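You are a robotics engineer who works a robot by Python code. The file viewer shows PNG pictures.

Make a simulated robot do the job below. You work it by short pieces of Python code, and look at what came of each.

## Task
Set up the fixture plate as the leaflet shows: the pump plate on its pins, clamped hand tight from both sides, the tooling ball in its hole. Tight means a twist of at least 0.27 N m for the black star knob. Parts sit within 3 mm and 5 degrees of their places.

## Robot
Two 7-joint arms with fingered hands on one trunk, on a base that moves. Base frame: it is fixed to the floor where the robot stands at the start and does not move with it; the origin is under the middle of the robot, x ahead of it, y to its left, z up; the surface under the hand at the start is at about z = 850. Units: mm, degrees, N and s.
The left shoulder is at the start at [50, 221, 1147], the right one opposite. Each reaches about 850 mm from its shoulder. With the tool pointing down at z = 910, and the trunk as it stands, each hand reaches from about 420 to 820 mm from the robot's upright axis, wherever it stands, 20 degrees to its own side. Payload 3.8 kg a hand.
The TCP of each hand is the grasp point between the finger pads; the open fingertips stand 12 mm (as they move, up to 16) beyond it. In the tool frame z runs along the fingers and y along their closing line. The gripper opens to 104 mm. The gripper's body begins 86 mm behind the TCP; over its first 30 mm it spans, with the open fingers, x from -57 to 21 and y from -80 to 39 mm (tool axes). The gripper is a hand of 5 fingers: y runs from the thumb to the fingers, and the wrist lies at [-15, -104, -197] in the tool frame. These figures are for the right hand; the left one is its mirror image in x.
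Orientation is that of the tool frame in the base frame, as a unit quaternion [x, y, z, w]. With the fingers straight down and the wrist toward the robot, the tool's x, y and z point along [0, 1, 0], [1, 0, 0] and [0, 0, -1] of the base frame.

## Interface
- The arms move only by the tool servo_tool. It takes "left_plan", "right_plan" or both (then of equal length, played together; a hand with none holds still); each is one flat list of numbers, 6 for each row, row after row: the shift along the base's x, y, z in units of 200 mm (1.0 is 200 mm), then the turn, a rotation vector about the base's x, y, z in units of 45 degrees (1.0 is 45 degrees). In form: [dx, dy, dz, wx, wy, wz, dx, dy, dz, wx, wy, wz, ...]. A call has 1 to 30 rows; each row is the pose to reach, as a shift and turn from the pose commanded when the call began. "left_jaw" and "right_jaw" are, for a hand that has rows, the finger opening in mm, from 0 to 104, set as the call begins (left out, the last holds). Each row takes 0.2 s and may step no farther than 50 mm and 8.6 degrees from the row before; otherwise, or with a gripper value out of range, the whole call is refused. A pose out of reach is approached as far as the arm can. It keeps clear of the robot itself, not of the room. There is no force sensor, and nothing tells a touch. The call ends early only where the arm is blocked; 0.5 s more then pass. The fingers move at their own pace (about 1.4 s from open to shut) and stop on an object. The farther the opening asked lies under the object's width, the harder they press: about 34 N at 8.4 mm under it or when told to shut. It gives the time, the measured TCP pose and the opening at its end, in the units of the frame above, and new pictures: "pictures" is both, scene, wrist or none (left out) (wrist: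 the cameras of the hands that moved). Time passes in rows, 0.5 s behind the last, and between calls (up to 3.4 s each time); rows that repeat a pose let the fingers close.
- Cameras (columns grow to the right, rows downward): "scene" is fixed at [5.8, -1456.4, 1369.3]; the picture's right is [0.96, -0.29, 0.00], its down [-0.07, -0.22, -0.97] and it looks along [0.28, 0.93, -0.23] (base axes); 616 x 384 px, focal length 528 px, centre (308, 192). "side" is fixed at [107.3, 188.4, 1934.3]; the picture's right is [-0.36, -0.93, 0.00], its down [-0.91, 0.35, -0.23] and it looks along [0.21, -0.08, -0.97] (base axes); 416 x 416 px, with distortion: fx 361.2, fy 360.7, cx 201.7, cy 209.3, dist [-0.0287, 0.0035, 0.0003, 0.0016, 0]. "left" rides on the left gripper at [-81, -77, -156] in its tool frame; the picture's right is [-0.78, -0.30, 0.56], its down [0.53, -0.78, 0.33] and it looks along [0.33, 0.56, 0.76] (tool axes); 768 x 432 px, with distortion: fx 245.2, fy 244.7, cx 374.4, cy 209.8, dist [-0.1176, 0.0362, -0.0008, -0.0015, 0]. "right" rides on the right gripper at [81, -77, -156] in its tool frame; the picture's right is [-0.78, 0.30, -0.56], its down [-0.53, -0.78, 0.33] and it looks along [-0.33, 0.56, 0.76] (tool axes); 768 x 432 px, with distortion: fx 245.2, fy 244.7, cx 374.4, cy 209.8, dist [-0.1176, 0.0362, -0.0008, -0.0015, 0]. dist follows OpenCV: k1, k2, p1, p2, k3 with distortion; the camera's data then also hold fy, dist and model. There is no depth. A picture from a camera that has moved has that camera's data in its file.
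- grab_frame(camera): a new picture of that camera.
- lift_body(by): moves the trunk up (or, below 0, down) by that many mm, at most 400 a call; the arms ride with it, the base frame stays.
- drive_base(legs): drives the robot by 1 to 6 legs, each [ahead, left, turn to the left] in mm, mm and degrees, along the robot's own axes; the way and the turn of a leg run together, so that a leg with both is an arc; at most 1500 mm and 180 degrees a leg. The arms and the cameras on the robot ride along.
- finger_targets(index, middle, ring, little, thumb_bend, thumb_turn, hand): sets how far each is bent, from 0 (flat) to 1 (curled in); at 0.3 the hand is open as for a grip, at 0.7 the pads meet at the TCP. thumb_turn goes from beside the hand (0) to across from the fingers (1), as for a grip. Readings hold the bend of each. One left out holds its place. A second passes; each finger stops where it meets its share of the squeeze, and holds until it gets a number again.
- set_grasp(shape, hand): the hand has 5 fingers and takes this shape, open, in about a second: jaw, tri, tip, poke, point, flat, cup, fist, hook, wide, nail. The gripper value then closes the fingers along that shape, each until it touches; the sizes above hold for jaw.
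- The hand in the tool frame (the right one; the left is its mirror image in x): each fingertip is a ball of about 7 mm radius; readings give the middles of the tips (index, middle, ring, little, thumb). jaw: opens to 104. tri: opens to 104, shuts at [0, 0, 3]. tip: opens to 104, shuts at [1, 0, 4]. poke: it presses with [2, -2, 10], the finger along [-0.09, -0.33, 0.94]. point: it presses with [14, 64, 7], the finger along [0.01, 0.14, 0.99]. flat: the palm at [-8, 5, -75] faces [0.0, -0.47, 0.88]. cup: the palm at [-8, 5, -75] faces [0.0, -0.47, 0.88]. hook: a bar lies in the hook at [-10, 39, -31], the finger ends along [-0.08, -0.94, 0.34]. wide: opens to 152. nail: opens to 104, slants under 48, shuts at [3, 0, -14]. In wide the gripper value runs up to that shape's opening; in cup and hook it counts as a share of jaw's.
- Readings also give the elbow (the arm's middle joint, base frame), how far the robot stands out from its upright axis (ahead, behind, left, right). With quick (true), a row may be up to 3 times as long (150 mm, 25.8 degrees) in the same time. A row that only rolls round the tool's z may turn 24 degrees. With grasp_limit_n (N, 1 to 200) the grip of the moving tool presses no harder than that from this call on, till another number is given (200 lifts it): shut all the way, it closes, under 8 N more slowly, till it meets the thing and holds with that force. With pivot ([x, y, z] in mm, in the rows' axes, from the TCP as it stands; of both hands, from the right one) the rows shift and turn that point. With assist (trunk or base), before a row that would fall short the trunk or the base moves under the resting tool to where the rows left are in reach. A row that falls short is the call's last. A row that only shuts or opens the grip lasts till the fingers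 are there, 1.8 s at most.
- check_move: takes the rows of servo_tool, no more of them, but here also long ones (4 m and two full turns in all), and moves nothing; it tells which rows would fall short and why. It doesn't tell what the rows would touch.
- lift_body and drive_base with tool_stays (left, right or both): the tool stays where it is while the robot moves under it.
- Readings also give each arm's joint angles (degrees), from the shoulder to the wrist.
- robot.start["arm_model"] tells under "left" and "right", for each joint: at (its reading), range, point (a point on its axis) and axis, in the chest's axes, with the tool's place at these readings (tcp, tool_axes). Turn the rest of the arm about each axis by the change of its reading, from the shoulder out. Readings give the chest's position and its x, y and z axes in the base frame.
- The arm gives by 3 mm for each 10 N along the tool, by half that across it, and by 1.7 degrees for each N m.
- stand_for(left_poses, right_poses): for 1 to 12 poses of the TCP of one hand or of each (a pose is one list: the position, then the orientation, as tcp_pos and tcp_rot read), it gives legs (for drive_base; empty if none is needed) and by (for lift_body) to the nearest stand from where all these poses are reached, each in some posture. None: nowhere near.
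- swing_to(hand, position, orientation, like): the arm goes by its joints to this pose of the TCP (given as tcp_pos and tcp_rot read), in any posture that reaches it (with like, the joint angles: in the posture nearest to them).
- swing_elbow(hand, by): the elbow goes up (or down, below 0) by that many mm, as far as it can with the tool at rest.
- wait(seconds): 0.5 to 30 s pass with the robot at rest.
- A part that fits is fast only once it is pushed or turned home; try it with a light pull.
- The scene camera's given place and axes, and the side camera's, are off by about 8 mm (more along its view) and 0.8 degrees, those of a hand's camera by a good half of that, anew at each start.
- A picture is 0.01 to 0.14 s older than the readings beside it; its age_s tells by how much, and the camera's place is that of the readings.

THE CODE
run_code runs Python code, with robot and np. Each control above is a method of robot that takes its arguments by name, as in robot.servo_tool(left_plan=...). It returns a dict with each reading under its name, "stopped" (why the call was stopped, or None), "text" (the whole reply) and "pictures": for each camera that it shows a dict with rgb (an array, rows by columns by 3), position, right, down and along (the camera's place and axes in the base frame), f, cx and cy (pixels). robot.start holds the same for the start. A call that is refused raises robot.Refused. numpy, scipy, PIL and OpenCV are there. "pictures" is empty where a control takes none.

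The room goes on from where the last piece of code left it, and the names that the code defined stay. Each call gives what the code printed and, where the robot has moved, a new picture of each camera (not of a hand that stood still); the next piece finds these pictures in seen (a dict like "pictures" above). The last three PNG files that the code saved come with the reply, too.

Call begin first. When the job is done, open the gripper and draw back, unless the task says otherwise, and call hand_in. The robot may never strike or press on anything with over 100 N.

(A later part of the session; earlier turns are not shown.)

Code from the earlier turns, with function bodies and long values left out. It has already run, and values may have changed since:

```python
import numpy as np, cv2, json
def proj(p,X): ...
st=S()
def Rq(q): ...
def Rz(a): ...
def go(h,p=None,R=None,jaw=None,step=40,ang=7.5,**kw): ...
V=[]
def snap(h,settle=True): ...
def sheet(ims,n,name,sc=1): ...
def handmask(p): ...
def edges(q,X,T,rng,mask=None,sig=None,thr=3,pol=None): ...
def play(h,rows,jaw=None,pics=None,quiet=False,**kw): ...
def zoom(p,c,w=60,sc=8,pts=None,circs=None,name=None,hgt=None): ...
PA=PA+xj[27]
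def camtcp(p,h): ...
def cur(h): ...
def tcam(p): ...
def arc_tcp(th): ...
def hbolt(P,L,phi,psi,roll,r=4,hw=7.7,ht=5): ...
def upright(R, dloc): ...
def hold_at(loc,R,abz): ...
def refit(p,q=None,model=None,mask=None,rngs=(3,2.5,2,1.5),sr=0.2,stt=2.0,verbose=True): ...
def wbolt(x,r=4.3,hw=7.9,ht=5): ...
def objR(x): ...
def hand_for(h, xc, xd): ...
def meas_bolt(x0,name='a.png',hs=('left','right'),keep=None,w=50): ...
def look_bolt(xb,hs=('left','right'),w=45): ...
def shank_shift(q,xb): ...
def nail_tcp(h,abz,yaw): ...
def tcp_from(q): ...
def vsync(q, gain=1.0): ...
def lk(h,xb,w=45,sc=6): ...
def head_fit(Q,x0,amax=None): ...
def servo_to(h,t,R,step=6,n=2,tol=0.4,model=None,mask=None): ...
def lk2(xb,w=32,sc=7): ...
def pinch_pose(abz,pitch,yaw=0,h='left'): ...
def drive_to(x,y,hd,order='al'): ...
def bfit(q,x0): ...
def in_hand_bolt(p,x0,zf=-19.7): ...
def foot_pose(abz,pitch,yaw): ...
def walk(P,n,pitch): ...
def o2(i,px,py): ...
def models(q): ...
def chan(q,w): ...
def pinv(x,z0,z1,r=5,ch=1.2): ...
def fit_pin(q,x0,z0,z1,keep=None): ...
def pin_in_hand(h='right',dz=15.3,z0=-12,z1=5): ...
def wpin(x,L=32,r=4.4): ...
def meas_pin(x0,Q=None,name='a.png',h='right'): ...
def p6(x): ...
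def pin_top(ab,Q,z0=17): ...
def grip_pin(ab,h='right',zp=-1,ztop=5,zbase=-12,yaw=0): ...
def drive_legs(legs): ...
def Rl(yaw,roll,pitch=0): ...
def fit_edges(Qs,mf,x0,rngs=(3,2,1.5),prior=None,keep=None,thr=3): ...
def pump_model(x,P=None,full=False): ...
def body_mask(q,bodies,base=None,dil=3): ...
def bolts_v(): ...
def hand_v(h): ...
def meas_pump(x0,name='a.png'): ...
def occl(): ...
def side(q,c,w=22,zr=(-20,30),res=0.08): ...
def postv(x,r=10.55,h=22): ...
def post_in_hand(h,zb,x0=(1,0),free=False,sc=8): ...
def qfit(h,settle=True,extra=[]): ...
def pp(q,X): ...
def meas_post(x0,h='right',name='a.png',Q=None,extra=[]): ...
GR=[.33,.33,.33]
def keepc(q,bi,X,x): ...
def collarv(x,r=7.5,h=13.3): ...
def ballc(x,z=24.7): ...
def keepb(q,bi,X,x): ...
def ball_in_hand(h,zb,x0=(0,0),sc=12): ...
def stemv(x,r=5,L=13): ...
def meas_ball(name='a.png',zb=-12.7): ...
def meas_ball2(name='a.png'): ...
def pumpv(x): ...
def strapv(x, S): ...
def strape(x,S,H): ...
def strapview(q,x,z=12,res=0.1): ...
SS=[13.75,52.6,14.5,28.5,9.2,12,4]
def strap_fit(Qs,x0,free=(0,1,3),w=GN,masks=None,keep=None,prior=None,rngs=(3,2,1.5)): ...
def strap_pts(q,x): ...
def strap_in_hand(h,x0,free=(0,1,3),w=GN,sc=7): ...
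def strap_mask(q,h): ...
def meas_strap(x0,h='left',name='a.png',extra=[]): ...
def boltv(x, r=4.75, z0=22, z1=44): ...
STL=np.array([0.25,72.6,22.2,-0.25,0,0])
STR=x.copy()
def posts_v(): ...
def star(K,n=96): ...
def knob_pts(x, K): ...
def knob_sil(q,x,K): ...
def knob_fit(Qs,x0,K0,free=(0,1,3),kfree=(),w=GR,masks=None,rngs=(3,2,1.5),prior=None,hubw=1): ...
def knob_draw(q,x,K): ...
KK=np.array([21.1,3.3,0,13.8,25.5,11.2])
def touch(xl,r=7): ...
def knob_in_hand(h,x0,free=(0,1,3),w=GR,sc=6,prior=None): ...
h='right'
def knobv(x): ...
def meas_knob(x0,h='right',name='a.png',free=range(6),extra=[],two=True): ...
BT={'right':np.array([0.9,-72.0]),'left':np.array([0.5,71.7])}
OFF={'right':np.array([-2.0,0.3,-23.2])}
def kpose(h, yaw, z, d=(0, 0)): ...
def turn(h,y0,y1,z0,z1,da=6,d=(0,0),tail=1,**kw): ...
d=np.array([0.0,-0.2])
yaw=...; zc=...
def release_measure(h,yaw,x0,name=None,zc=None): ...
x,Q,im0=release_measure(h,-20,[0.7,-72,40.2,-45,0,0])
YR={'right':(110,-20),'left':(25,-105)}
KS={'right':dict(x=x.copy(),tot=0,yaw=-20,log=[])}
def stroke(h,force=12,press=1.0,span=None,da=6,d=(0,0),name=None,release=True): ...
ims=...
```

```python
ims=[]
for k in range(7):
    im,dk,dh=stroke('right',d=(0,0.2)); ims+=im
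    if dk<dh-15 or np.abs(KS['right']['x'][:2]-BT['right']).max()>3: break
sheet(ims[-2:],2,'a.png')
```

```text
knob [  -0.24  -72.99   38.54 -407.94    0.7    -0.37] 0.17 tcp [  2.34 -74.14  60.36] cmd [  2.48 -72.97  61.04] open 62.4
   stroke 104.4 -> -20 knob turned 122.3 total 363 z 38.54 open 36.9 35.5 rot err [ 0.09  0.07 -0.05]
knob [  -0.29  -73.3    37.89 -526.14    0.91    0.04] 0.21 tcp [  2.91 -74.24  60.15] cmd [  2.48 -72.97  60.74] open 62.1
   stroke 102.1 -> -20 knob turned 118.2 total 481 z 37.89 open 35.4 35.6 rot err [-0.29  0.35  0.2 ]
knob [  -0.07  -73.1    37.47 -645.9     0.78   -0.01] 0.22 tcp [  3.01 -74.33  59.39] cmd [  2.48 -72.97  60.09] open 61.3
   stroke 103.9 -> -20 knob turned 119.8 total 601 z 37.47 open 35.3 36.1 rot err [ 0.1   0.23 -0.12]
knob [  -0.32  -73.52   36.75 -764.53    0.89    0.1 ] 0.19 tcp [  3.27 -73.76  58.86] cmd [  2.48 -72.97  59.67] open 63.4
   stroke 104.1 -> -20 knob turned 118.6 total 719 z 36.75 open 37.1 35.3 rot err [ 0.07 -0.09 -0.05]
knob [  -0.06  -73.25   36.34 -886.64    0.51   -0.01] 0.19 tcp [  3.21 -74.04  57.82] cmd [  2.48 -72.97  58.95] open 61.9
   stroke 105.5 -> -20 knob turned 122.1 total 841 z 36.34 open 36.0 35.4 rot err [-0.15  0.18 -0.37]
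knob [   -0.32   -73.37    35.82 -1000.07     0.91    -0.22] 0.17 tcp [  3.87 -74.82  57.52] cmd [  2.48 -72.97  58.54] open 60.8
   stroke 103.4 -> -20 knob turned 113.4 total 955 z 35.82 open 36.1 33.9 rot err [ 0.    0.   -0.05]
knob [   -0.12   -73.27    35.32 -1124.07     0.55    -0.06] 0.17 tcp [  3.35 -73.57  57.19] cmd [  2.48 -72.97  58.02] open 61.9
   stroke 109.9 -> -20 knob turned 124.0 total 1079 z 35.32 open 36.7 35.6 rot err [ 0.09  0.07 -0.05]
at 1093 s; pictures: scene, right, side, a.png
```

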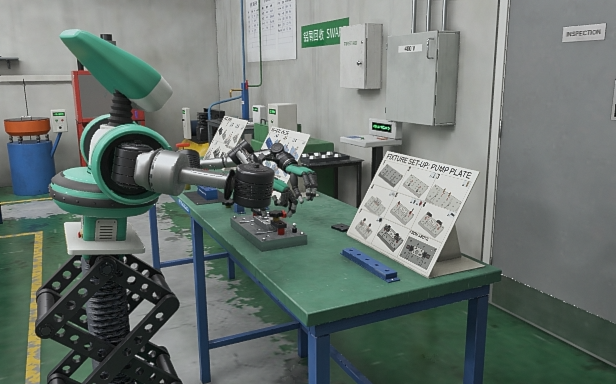

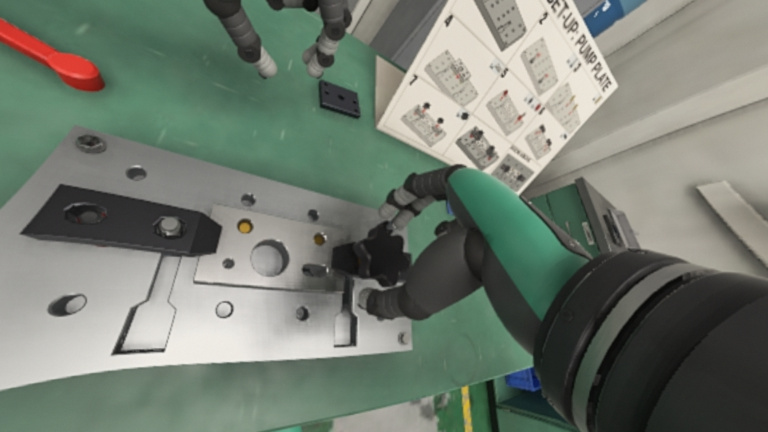

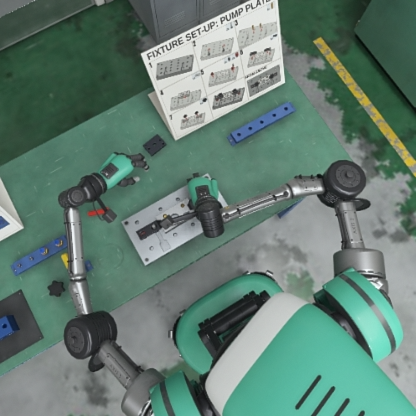

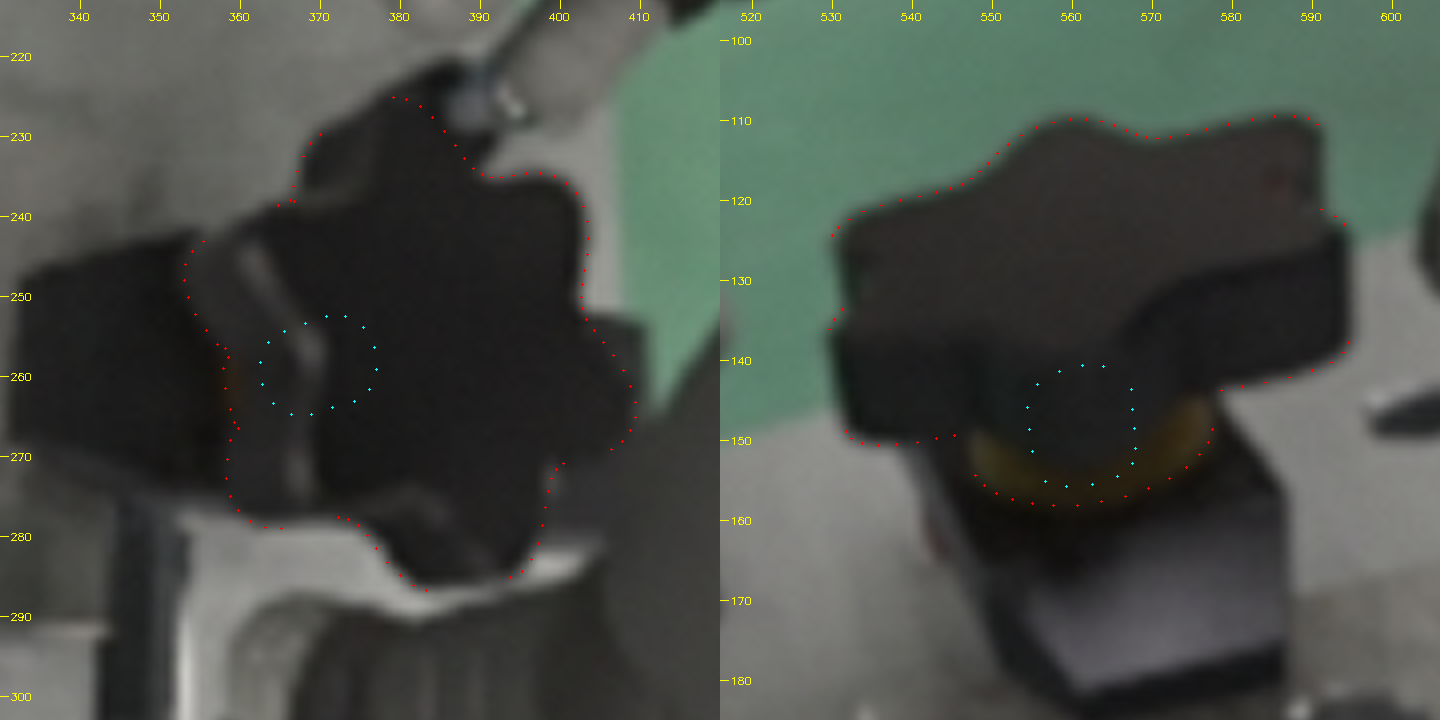

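```python
def inhand(h,y0,settle=False,rngs=(3,2,1.5)):
    p=snap(h,settle); q=tcam(p); best=None
    for dy in(0,8):
        y1=np.array(y0,float); y1[3]+=dy
        y,K,res=knob_fit([q],y1,KK,free=(0,1,3),masks=[handmask(q)],rngs=rngs,hubw=0)
        # score: edge strength along the fitted outline
        k,s=knob_sil(q,y,KK); X,T=knob_pts(y,KK); m,n,w=edges(chan(q,GR),X[k],T[k]*s[k][:,None],0.8,handmask(q),pol=1)
        if best is None or w.sum()>best[0]: best=(w.sum(),y,res)
    return best[1],best[2],zoom(q,proj(q,[0,0,-4]),55,4,[knob_draw(q,best[1],KK)])
def grip_knob(h,force,ys=None,d=(0,0)):
    S=KS[h]; x=S['x']; ymax,yend=YR[h]
    ys=x[3]+30+60*np.floor(((ymax if ys is None else ys)-(x[3]+30))/60); z=x[2]
    turn(h,S['yaw'],ys,z,z,da=8.4,tail=2,quiet=True) if abs(S['yaw']-ys)>0.1 else None
    S['yaw']=ys
    play(h,[kpose(h,ys,z,d)]*2,jaw=46,grasp_limit_n=force,quiet=True); play(h,[kpose(h,ys,z,d)]*4,jaw=0,grasp_limit_n=force,quiet=True)
    return ys
def stroke2(h,force=14,seg=20,d=(0,0),press=0.5,ys=None,lagmax=14,name=None):
    S=KS[h]; x=S['x']; z=x[2]; ymax,yend=YR[h]
    ys=grip_knob(h,force,ys,d); y,res,im=inhand(h,np.r_[OFF[h],-30,0,0]); ims=[im]; yaw=ys; L=[round(y[3]+30,1)]; tight=False
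    while yaw>yend+1:
        y2=max(yend,yaw-seg); 
        if y2-yend<8: y2=yend
        r=turn(h,yaw,y2,z-press,z-press,da=5,d=d,tail=0,quiet=True); yaw=y2; S['yaw']=yaw
        y,res,im=inhand(h,y); ims.append(im); L.append(round(y[3]+30,1))
        if y[3]+30>lagmax: tight=True; break
    print('   lag',L,'open',st.last[h+'_opening'],'tips',np.array(st.last[h+'_fingertips'])[[0,1,4]].ravel())
    if tight: S['y']=y; return ims,True
    play(h,[kpose(h,yaw,z-press)]*4,jaw=62,quiet=True)
    x0=x.copy(); x0[3]=x[3]-(ys-yaw)+y[3]+30; x0[2]=z-0.3; x0[4:]=0; x0[:2]=BT[h]
    xn,Q,im=meas_knob(x0,h=h,name=name); S['tot']+=x[3]-xn[3]; print('   turned',round(x[3]-xn[3],1),'total',round(S['tot']),'z',round(xn[2],2))
    S['x']=xn; S['log'].append((S['tot'],)+tuple(xn)); return ims,False
for k in range(4):
    ims,tight=stroke2('right',d=(0,0.4))
    if tight: break
sheet(ims,4,'a.png'); print(st.last['right_elbow'],st.last['right_joint angles'])
```

```text
lag [np.float64(1.8), np.float64(-6.1), np.float64(9.9), np.float64(3.3), np.float64(12.1), np.float64(25.4)] open 36.7 tips [  8.4  24.2   3.5  -9.4  25.3   4.1   0.2 -26.8   3.2]
[207.1, -262.1, 1117.3] [88.2, 44.5, -82.0, 121.6, 49.9, -82.3, 71.6]
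at 1107 s; pictures: scene, right, side, a.png
```

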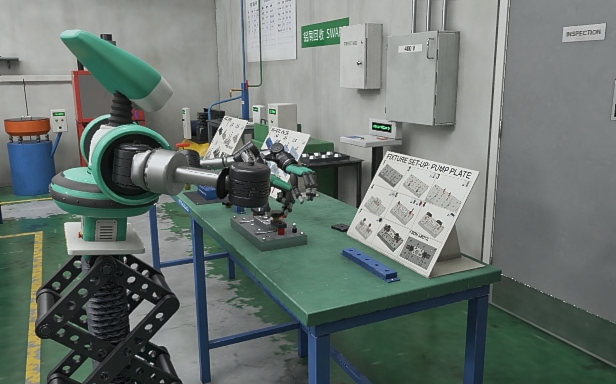

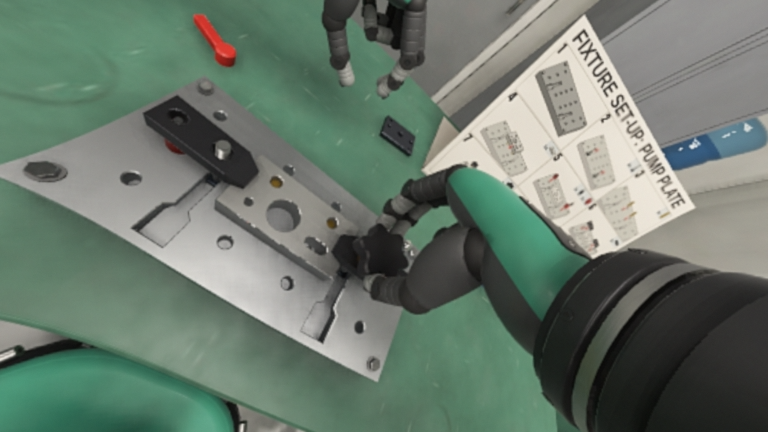

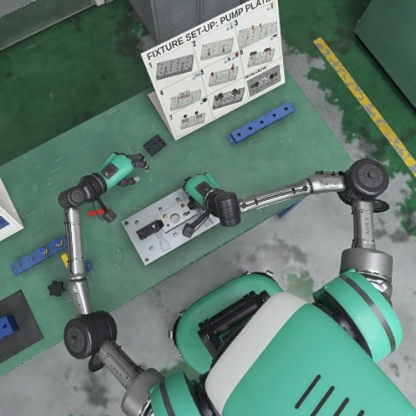

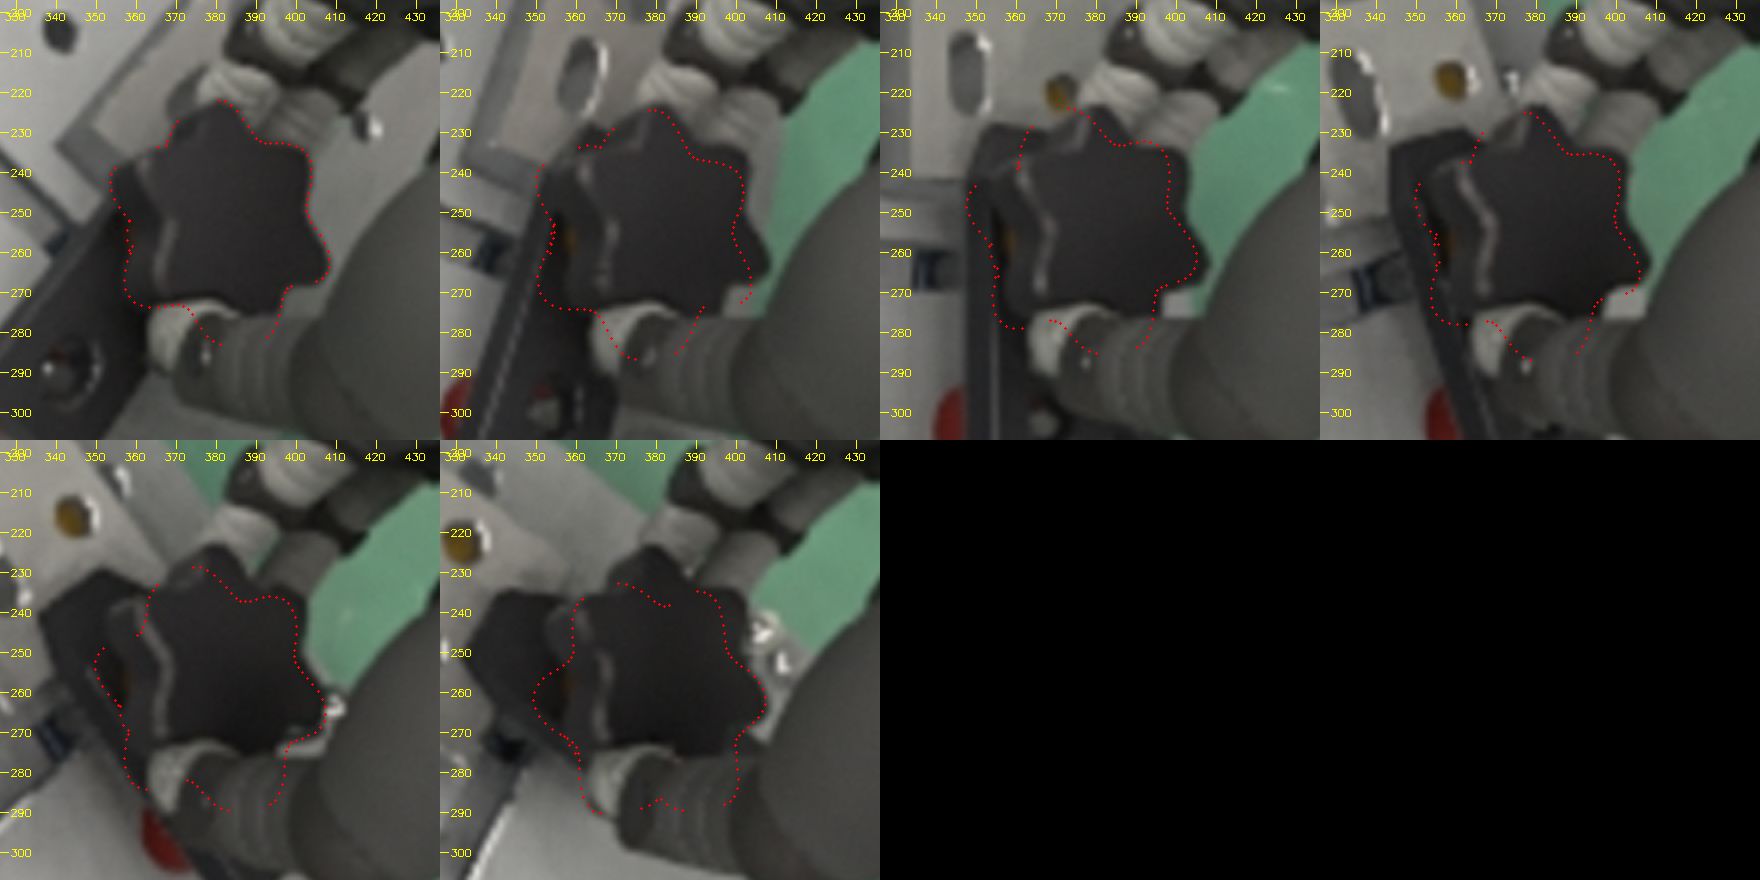

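```python
def inhand_p(p,y0,lags=(-4,2,8,14,20,28,36)):
    h=p['h']; q=tcam(p); m=handmask(q).copy()
    if h=='right': m[:,:373]=1; m[270:,:399]=1
    else: m[:,381:]=1; m[273:,356:]=1
    C=chan(q,GR); best=None
    for lg in lags:
        y1=np.array(y0,float); y1[:3]=OFF[h]; y1[3]=-30+lg
        y,K,res=knob_fit([q],y1,KK,free=(0,1,3),masks=[m],rngs=(2.5,1.5),hubw=0,prior=[.3,.3,0.01])
        k,s=knob_sil(q,y,KK); k=k[k<192]; X,T=knob_pts(y,KK); mm,n,w=edges(C,X[k],T[k]*s[k][:,None],1.0,m,pol=1)
        e=((proj(q,X[k])-mm)*n).sum(1); sc=(w*np.exp(-e**2/0.3)).sum()-0.3*np.sum((y[:2]-OFF[h][:2])**2)
        if best is None or sc>best[0]: best=(sc,y,res)
    return best[1],best[0],zoom(q,proj(q,[0,0,-4]),55,4,[knob_draw(q,best[1],KK)])
def inhand(h,y0,settle=False): return inhand_p(snap(h,settle),y0)
ims=[]
for p in V[-6:]:
    y,sc,im=inhand_p(p,np.r_[OFF[h],-30,0,0]); print(y,round(sc,1)); ims.append(im)
sheet(ims,3,'a.png')
```

```text
[ -2.07   0.26 -23.2   -4.1    0.     0.  ] 0.3
[ -2.04   0.28 -23.2   -4.12   0.     0.  ] 0.9
[ -2.    0.3 -23.2 -34.    0.    0. ] 0.0
[ -2.06   0.28 -23.2   -2.73   0.     0.  ] 1.0
[ -2.     0.3  -23.2  -10.14   0.     0.  ] 0.3
[ -2.07   0.26 -23.2   -3.99   0.     0.  ] 1.0
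at 1107 s; pictures: a.png
```

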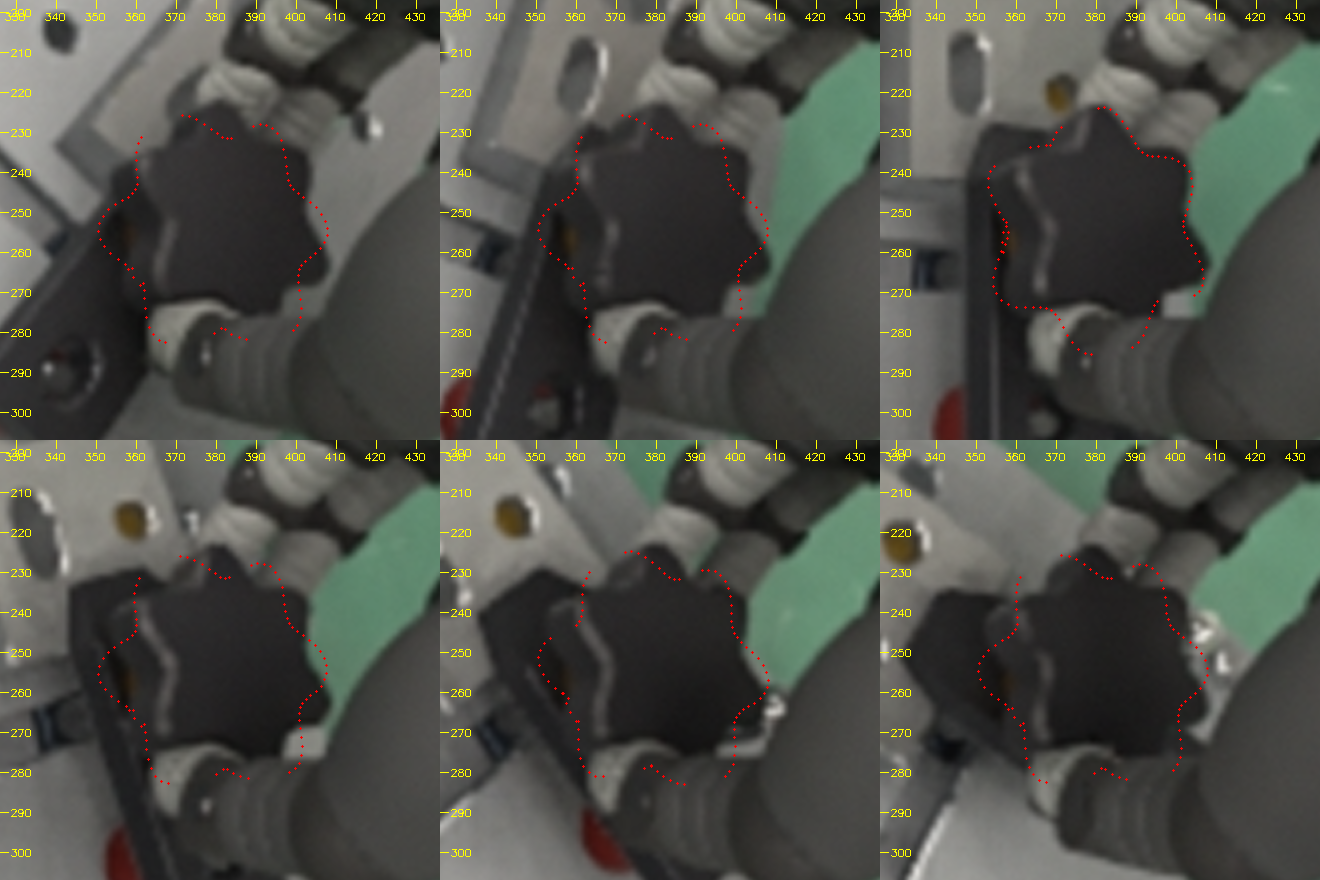

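```python
def thumbmask(h):
    m=np.zeros((432,768),np.uint8); P=np.array([(355,270),(380,269),(395,272),(407,272),(411,262),(424,238),(445,225),(500,225),(500,330),(355,330)])
    if h=='left': P=np.stack([755-P[:,0],P[:,1]+3],1)
    cv2.fillPoly(m,[P.astype(np.int32)],1); return m
def inhand_p(p,y0,lags=(-4,2,8,14,20,28,36)):
    h=p['h']; q=tcam(p); m=thumbmask(h)
    if h=='right': m[:,:373]=1
    else: m[:,382:]=1
    C=chan(q,GR); best=None
    for lg in lags:
        y1=np.array(y0,float); y1[:3]=OFF[h]; y1[3]=-30+lg
        y,K,res=knob_fit([q],y1,KK,free=(0,1,3),masks=[m],rngs=(2.5,1.5),hubw=0,prior=[.2,.2,0.01])
        k,s=knob_sil(q,y,KK); k=k[k<192]; X,T=knob_pts(y,KK); mm,n,w=edges(C,X[k],T[k]*s[k][:,None],1.0,m,pol=1)
        e=((proj(q,X[k])-mm)*n).sum(1); sc=(w*np.exp(-e**2/0.3)).sum()-0.3*np.sum((y[:2]-OFF[h][:2])**2)
        if best is None or sc>best[0]: best=(sc,y,res)
    return best[1],best[0],zoom(q,proj(q,[0,0,-4]),55,4,[knob_draw(q,best[1],KK)])
ims=[]
for p in V[-6:]:
    y,sc,im=inhand_p(p,np.r_[OFF[h],-30,0,0]); print(y,round(sc,1)); ims.append(im)
sheet(ims,3,'a.png')
def meas_knob(x0,h='right',name='a.png',free=range(6),extra=[],two=True):
    o='left' if h=='right' else 'right'; ex=posts_v()+knobv(x0)+extra
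    Q=[qfit(h,True,ex)]+([qfit(o,False,ex)] if two else [])
    free=list(free); M=[thumbmask(h)]+[strap_mask(q,h) for q in Q[1:]]
    if x0[2]<60:
        for q,m in zip(Q[:1],M[:1]):
            for S_ in(STL,STR): cv2.fillConvexPoly(m,cv2.convexHull(np.round(proj(q,strapv(S_,SS)[0])).astype(np.int32)),1) if abs(S_[1]-x0[1])<20 else None
    x,K,res=knob_fit(Q,x0,KK,free=free,masks=M,prior=[[.02,.02,.05,.02,.15,.15][i] for i in free],hubw=0.3)
    print('knob',x,round(res,2),'tcp',tcp_from(Q[0])[0],'cmd',cur(h),'open',st.last[h+'_opening'])
    ims=[zoom(q,proj(q,x[:3]+[0,0,10]),45,8,[knob_draw(q,x,KK)]) for q in Q]
    if name: sheet(ims,2,name)
    return x,Q,ims
print(KS['right']['yaw'],KS['right']['x'])
```

```text
[ -0.06  -0.23 -23.2  -29.07   0.     0.  ] 25.9
[ -0.31  -0.38 -23.2  -27.19   0.     0.  ] 30.9
[ -0.9   -0.37 -23.2  -27.48   0.     0.  ] 32.1
[ -1.    -0.67 -23.2  -26.38   0.     0.  ] 30.6
[ -1.03   0.25 -23.2  -27.59   0.     0.  ] 28.7
[ -1.39  -0.01 -23.2  -26.46   0.     0.  ] 27.3
5.928472524082281 [   -0.12   -73.27    35.32 -1124.07     0.55    -0.06]
at 1107 s; pictures: a.png
```

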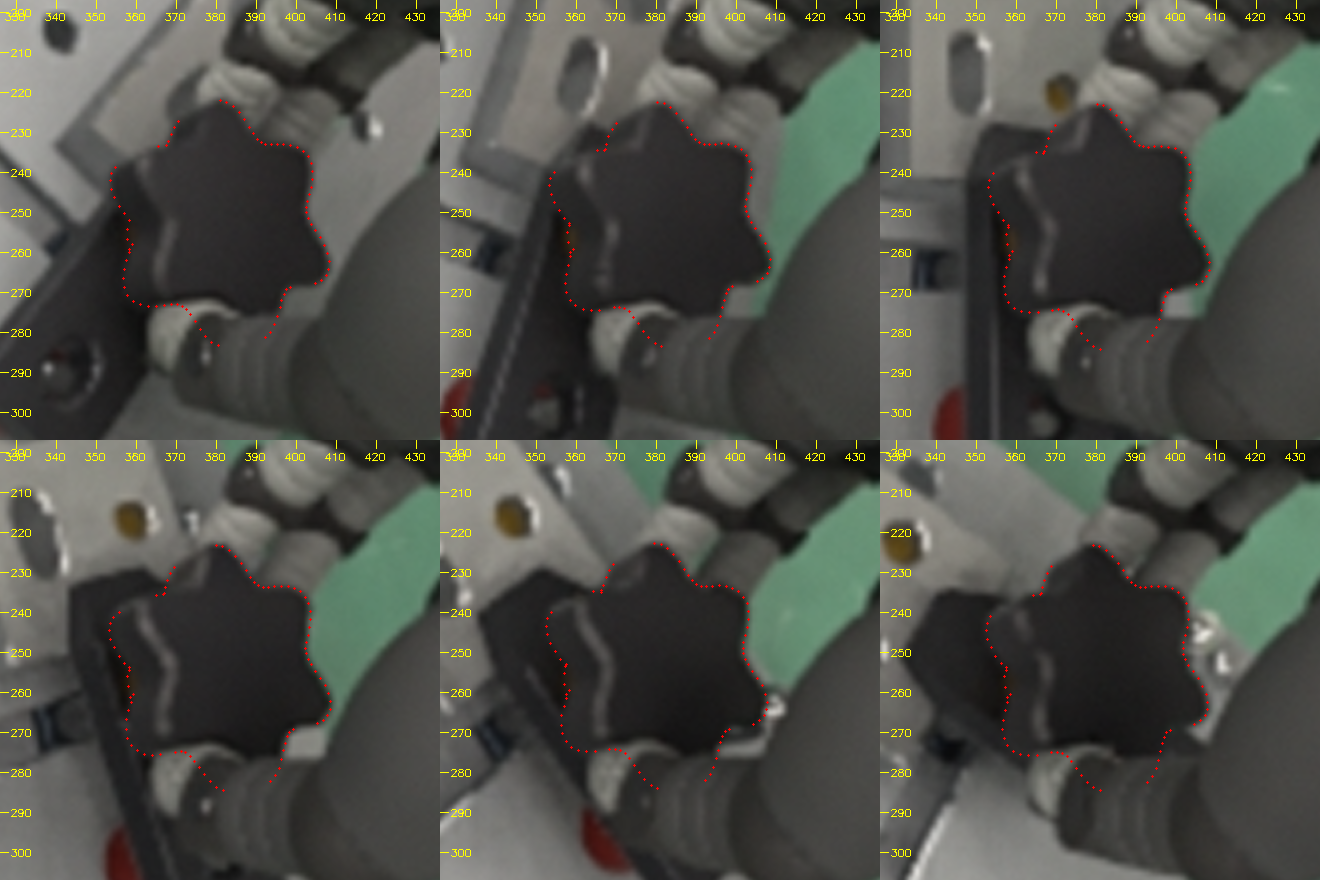

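```python
S=KS['right']; z=S['x'][2]
turn(h,S['yaw'],-20,z-.5,z-.5,da=5,d=(0,0.4),quiet=True); S['yaw']=-20
y,sc,im=inhand(h,np.r_[OFF[h],-30,0,0]); print(y)
play(h,[kpose(h,-20,z-.5)]*4,jaw=62,quiet=True)
x0=S['x'].copy(); x0[3]+=-125.9+y[3]+30; x0[2]-=0.4; x0[4:]=0
xn,Q,im=meas_knob(x0,h=h,name=None); S['tot']+=S['x'][3]-xn[3]; S['x']=xn
for k in range(5):
    ims,tight=stroke2('right',d=(0,0.4),lagmax=12)
    if tight: break
sheet(ims,4,'a.png'); print(st.last['right_elbow'],st.last['right_joint angles'])
```

```text
[ -1.42   0.47 -23.2  -27.34   0.     0.  ]
knob [   -0.08   -73.22    34.92 -1246.3      0.53    -0.05] 0.18 tcp [  2.6  -74.32  58.56] cmd [  2.48 -72.97  58.02] open 61.9
   lag [np.float64(1.8), np.float64(3.1), np.float64(1.9), np.float64(2.2), np.float64(4.1), np.float64(8.6), np.float64(15.0)] open 31.4 tips [  9.   22.6   4.2 -10.2  21.3   3.    0.8 -23.8   2.6]
[226.1, -219.3, 1110.6] [88.4, 35.6, -82.6, 117.8, 47.2, -101.1, 96.2]
at 1126 s; pictures: scene, right, side, a.png
```

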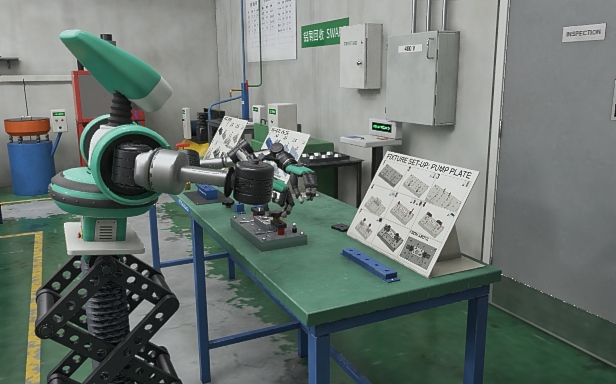

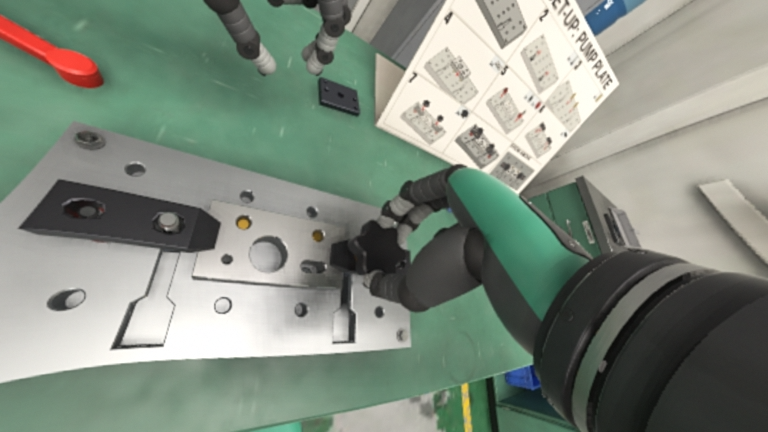

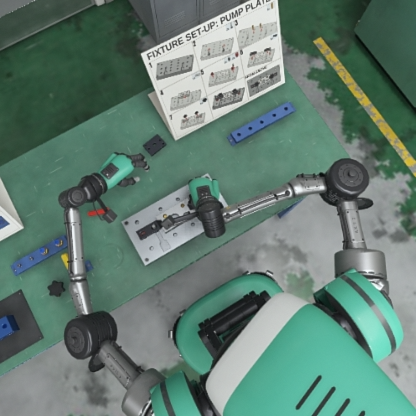

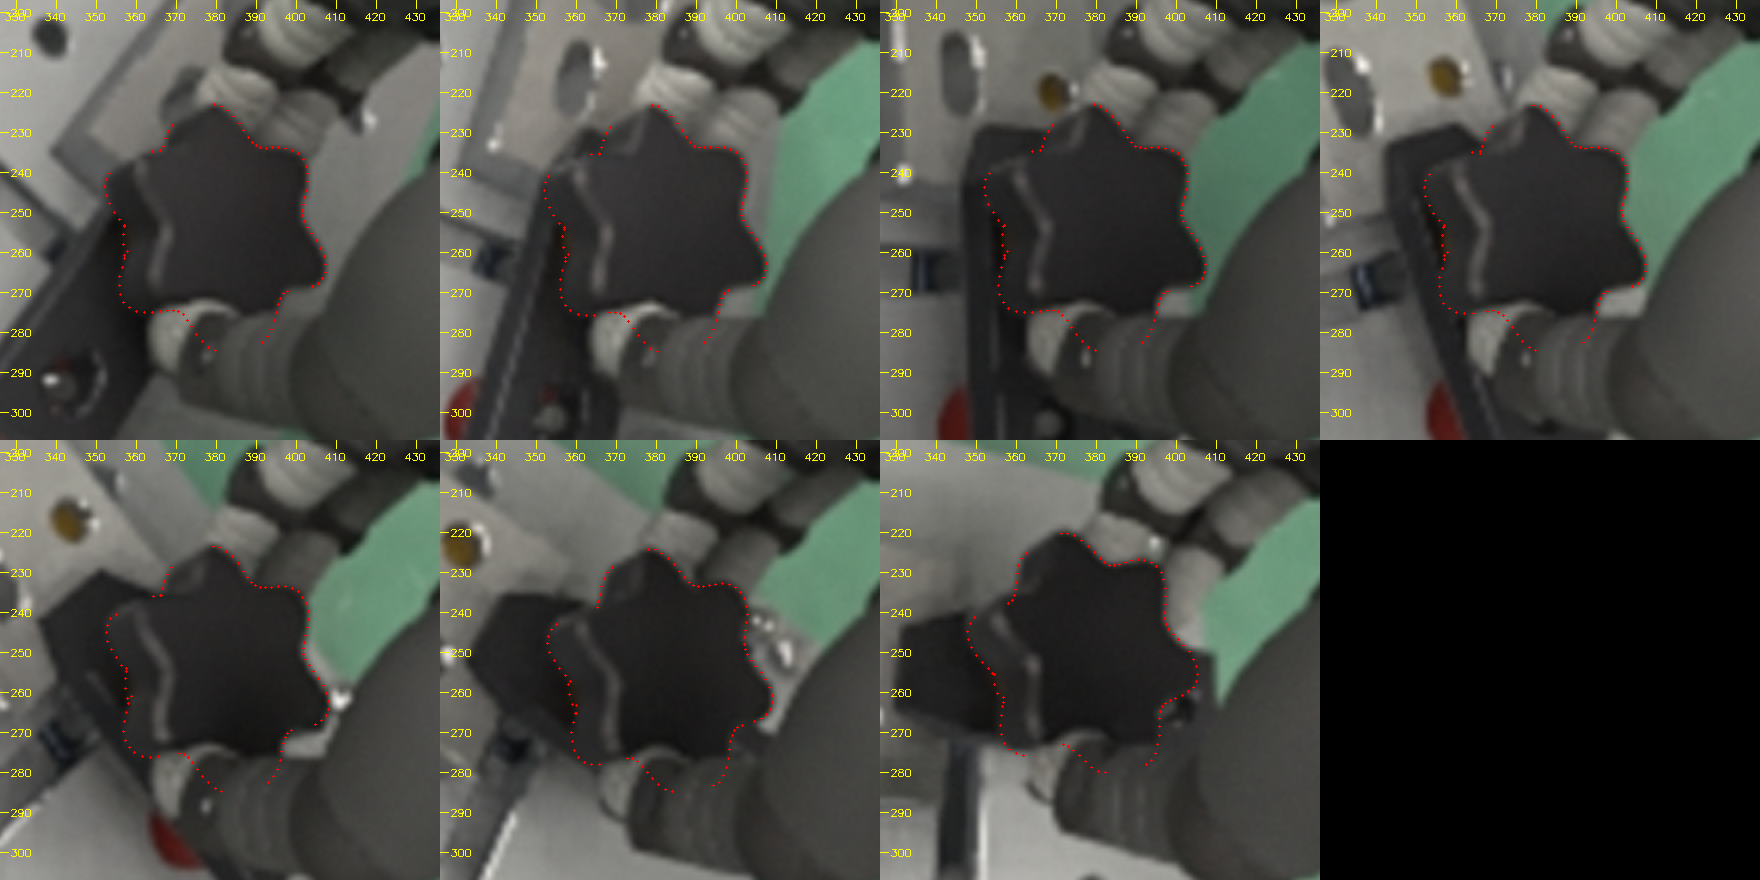

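```python
r=st.last; print('err',Rz(-PA).apply(np.array(r['right_tcp_pos'])-st.cmd[h][0]),np.degrees((Rq(r['right_tcp_rot'])*st.cmd[h][1].inv()).as_rotvec()),S['y'],S['yaw'])
x0=S['x'].copy(); x0[3]=S['yaw']+S['y'][3]; x0[4:]=0; x0[2]=34.6
xg,Q,im0=meas_knob(x0,name=None)
play(h,[st.cmd[h]]*4,jaw=62,quiet=True)
xn,Q,im1=meas_knob(xg,name=None)
xs,res=strap_fit(Q,STR,free=(0,1,2,3),w=GR,masks=[body_mask(q,knobv(xn),dil=1) for q in Q]); print('strap',xs,res)
sheet(im0+im1,2,'a.png',0.8)
```

```text
err [-2.84 -1.74  0.81] [ 0.01  0.16 -0.21] [ -0.19   3.91 -23.2  -14.97   0.     0.  ] -20
knob [  1.46 -70.86  35.06 -36.96   2.18   0.84] 0.15 tcp [  0.93 -75.    57.52] cmd [  2.48 -72.57  57.62] open 31.5
knob [  0.11 -72.53  34.83 -35.9    0.66  -0.43] 0.19 tcp [  2.82 -73.72  56.88] cmd [  2.48 -72.57  57.62] open 62.5
strap [  0.37 -71.73  21.71 179.43   0.     0.  ] 0.24428481925088247
at 1129 s; pictures: scene, right, side, a.png
```

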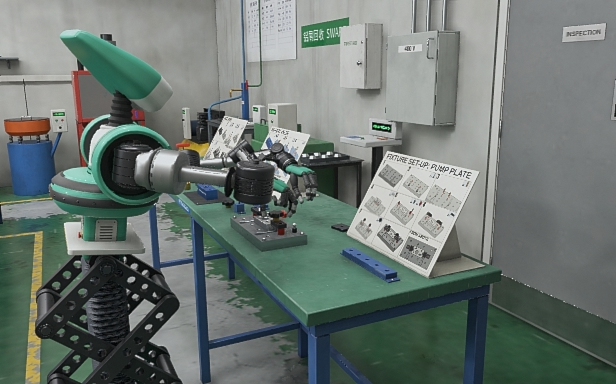

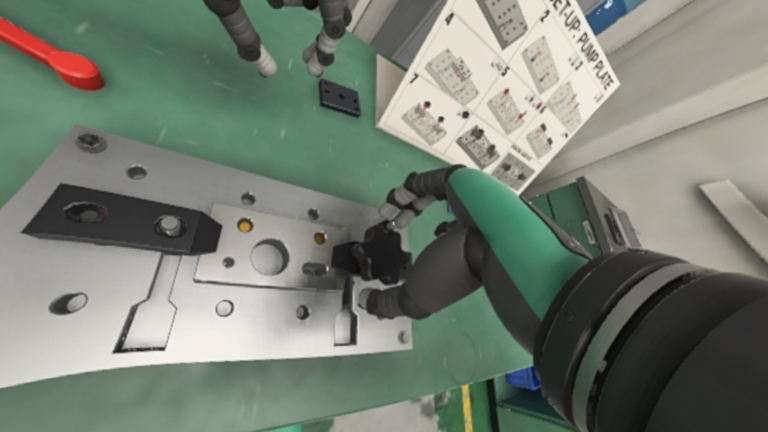

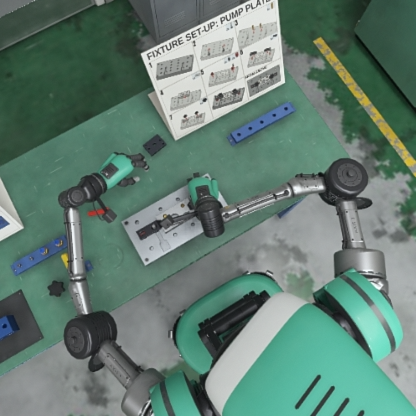

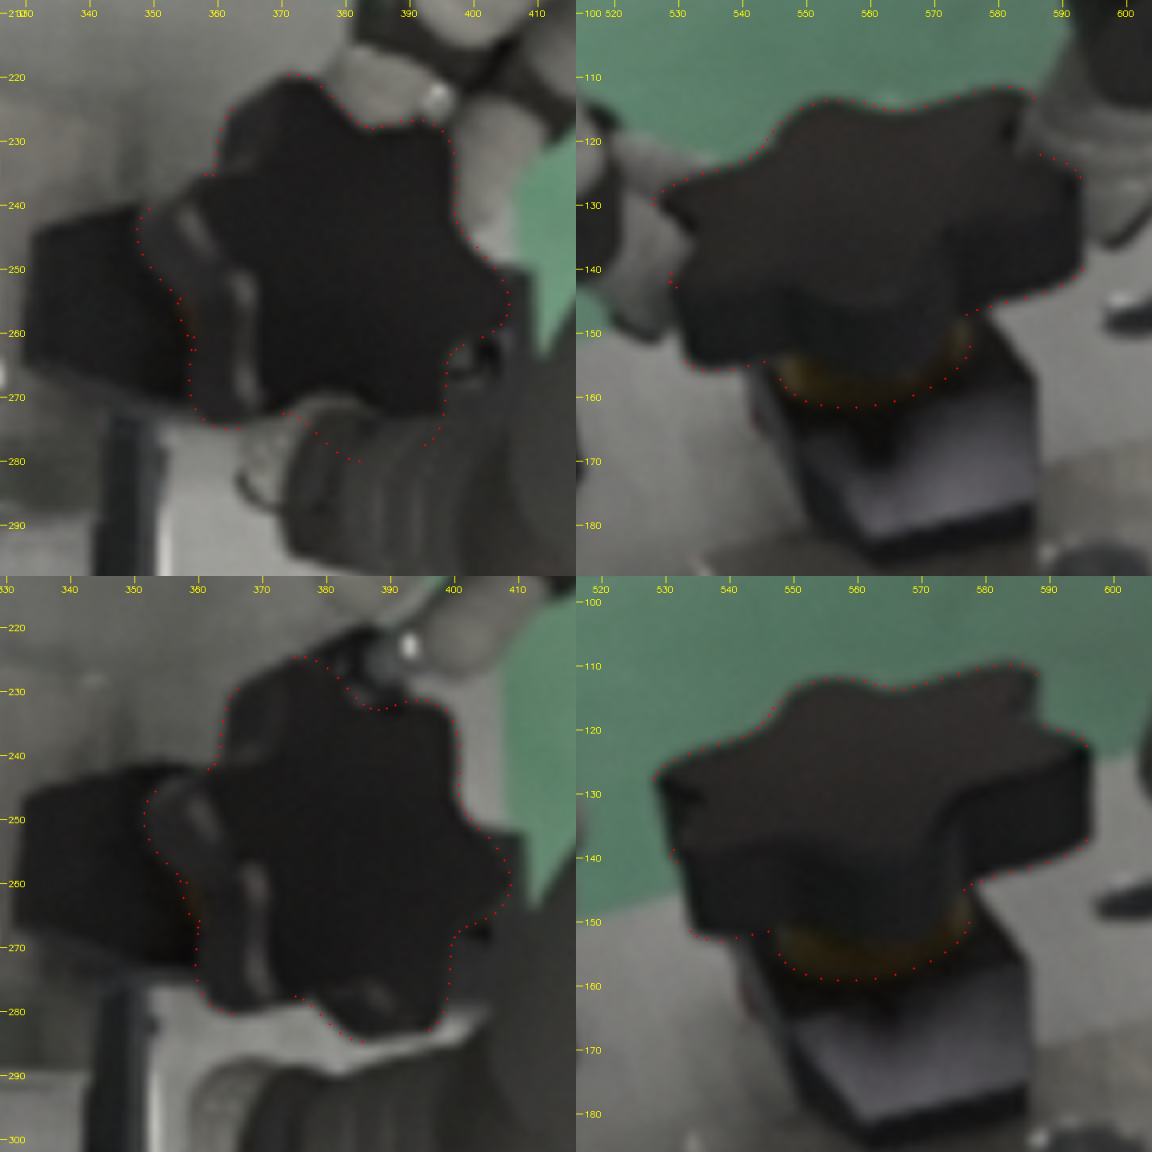

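```python
S['tot']+=110; S['x']=xn.copy(); OFF0={'right':OFF['right'].copy()}
def rerr(h):
    r=st.last; return Rz(-PA).apply(np.array(r[h+'_tcp_pos'])-st.cmd[h][0]),np.degrees((Rq(r[h+'_tcp_rot'])*st.cmd[h][1].inv()).as_rotvec())
def camrot(h,p): return np.degrees((camtcp(p,h)[1]*st.cmd[h][1].inv()).as_rotvec())
def tight_grip(h,ymax,force=200,d=(0,0)):
    S=KS[h]; x=S['x']; z=x[2]; ys=x[3]+41+60*np.floor((ymax-(x[3]+41))/60)
    OFF[h]=OFF0[h].copy(); turn(h,S['yaw'],ys,z,z,da=8,tail=1,quiet=True); S['yaw']=ys
    OFF[h]=np.array([-1.0,-4.5,OFF0[h][2]]); go(h,*kpose(h,ys,z,d),step=2.5,quiet=True)
    play(h,[kpose(h,ys,z,d)]*2,jaw=48,grasp_limit_n=10,quiet=True); play(h,[kpose(h,ys,z,d)]*4,jaw=0,grasp_limit_n=10,quiet=True)
    tstate(h); play(h,[kpose(h,ys,z,d)]*3,jaw=0,grasp_limit_n=force,quiet=True); return tstate(h)
def tstate(h):
    S=KS[h]; p=snap(h,False); y,sc,im=inhand_p(p,np.r_[OFF[h],-30,0,0],lags=(-17,-11,-5,1,7,13,19)); e,w=rerr(h); S['y']=y
    print('yaw %.1f knob %.1f lag %.1f at'%(S['yaw'],S['yaw']+y[3],y[3]+30),y[:2].round(1),'pos err',e.round(1),'rot',w.round(2),'open',st.last[h+'_opening'],p['tips'][[0,1,4]].ravel())
    return im,w[2],y
def tstep(h,da=5,d=(0,0)):
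    S=KS[h]; z=S['x'][2]; turn(h,S['yaw'],S['yaw']-da,z,z,da=2.5,d=d,tail=1,quiet=True); S['yaw']-=da; return tstate(h)
dT=(0,0.6)
im,w,y=tight_grip('right',80,force=28,d=dT); ims=[im]
for k in range(6):
    im,w,y=tstep('right',5,dT); ims.append(im)
    if w>0.9 or y[3]+30>0: break
sheet(ims,4,'a.png')
```

```text
yaw 65.1 knob 25.2 lag -9.9 at [ 0.3 -5.3] pos err [ 0.1 -0.  -1.4] rot [-0.1   0.13 -0.04] open 33.1 [  8.3  25.1   4.4  -8.7  22.    4.7   0.2 -25.5   3.1]
yaw 65.1 knob 23.2 lag -11.9 at [ 0.2 -6. ] pos err [ 0.1  0.2 -1.2] rot [-0.1   0.13 -0.04] open 28.4 [  9.5  24.3   5.1  -9.2  20.9   3.8   0.  -22.5   3.2]
yaw 60.1 knob 21.0 lag -9.1 at [ 0.1 -5.7] pos err [-0.3 -0.5  0.3] rot [-0.07  0.25  0.21] open 27.2 [  9.5  24.3   5.1  -8.1  21.    3.8  -0.9 -24.2   3.6]
yaw 55.1 knob 20.0 lag -5.1 at [ 0.2 -6.5] pos err [-0.6 -0.4  0.4] rot [-0.11  0.03  0.18] open 26.4 [ 10.2  23.    4.3  -8.1  22.7   4.3  -2.2 -22.9   3.2]
yaw 50.1 knob 19.0 lag -1.1 at [ 0.7 -7.1] pos err [-0.5 -0.9 -0.2] rot [-0.13  0.39  0.81] open 25.7 [ 10.2  23.    4.3  -6.6  22.8   3.8  -4.9 -23.9   2.4]
yaw 45.1 knob -15.9 lag -31.0 at [ 0.  -2.7] pos err [ 0.9 -1.8 -1.4] rot [-0.4  -0.11 -0.03] open 22.9 [  8.3  19.2   3.8 -12.3  19.7   3.5   9.2 -20.8   3.3]
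yaw 40.1 knob 1.2 lag -8.9 at [ 1.7 -6.5] pos err [-1.4 -0.2 -0.3] rot [ 0.11 -0.04  0.12] open 21.6 [  9.8  15.4   2.4  -8.4  22.8   5.1  -1.5 -22.    2.9]
yaw 35.1 knob -8.4 lag -13.5 at [ 1.3 -7.8] pos err [-0.2 -0.4 -0.7] rot [ 0.18  0.42 -0.04] open 22.3 [  8.1  16.8   2.9 -12.4  22.1   5.5  -1.2 -22.2   3.5]
at 1142 s; pictures: scene, right, side, a.png
```

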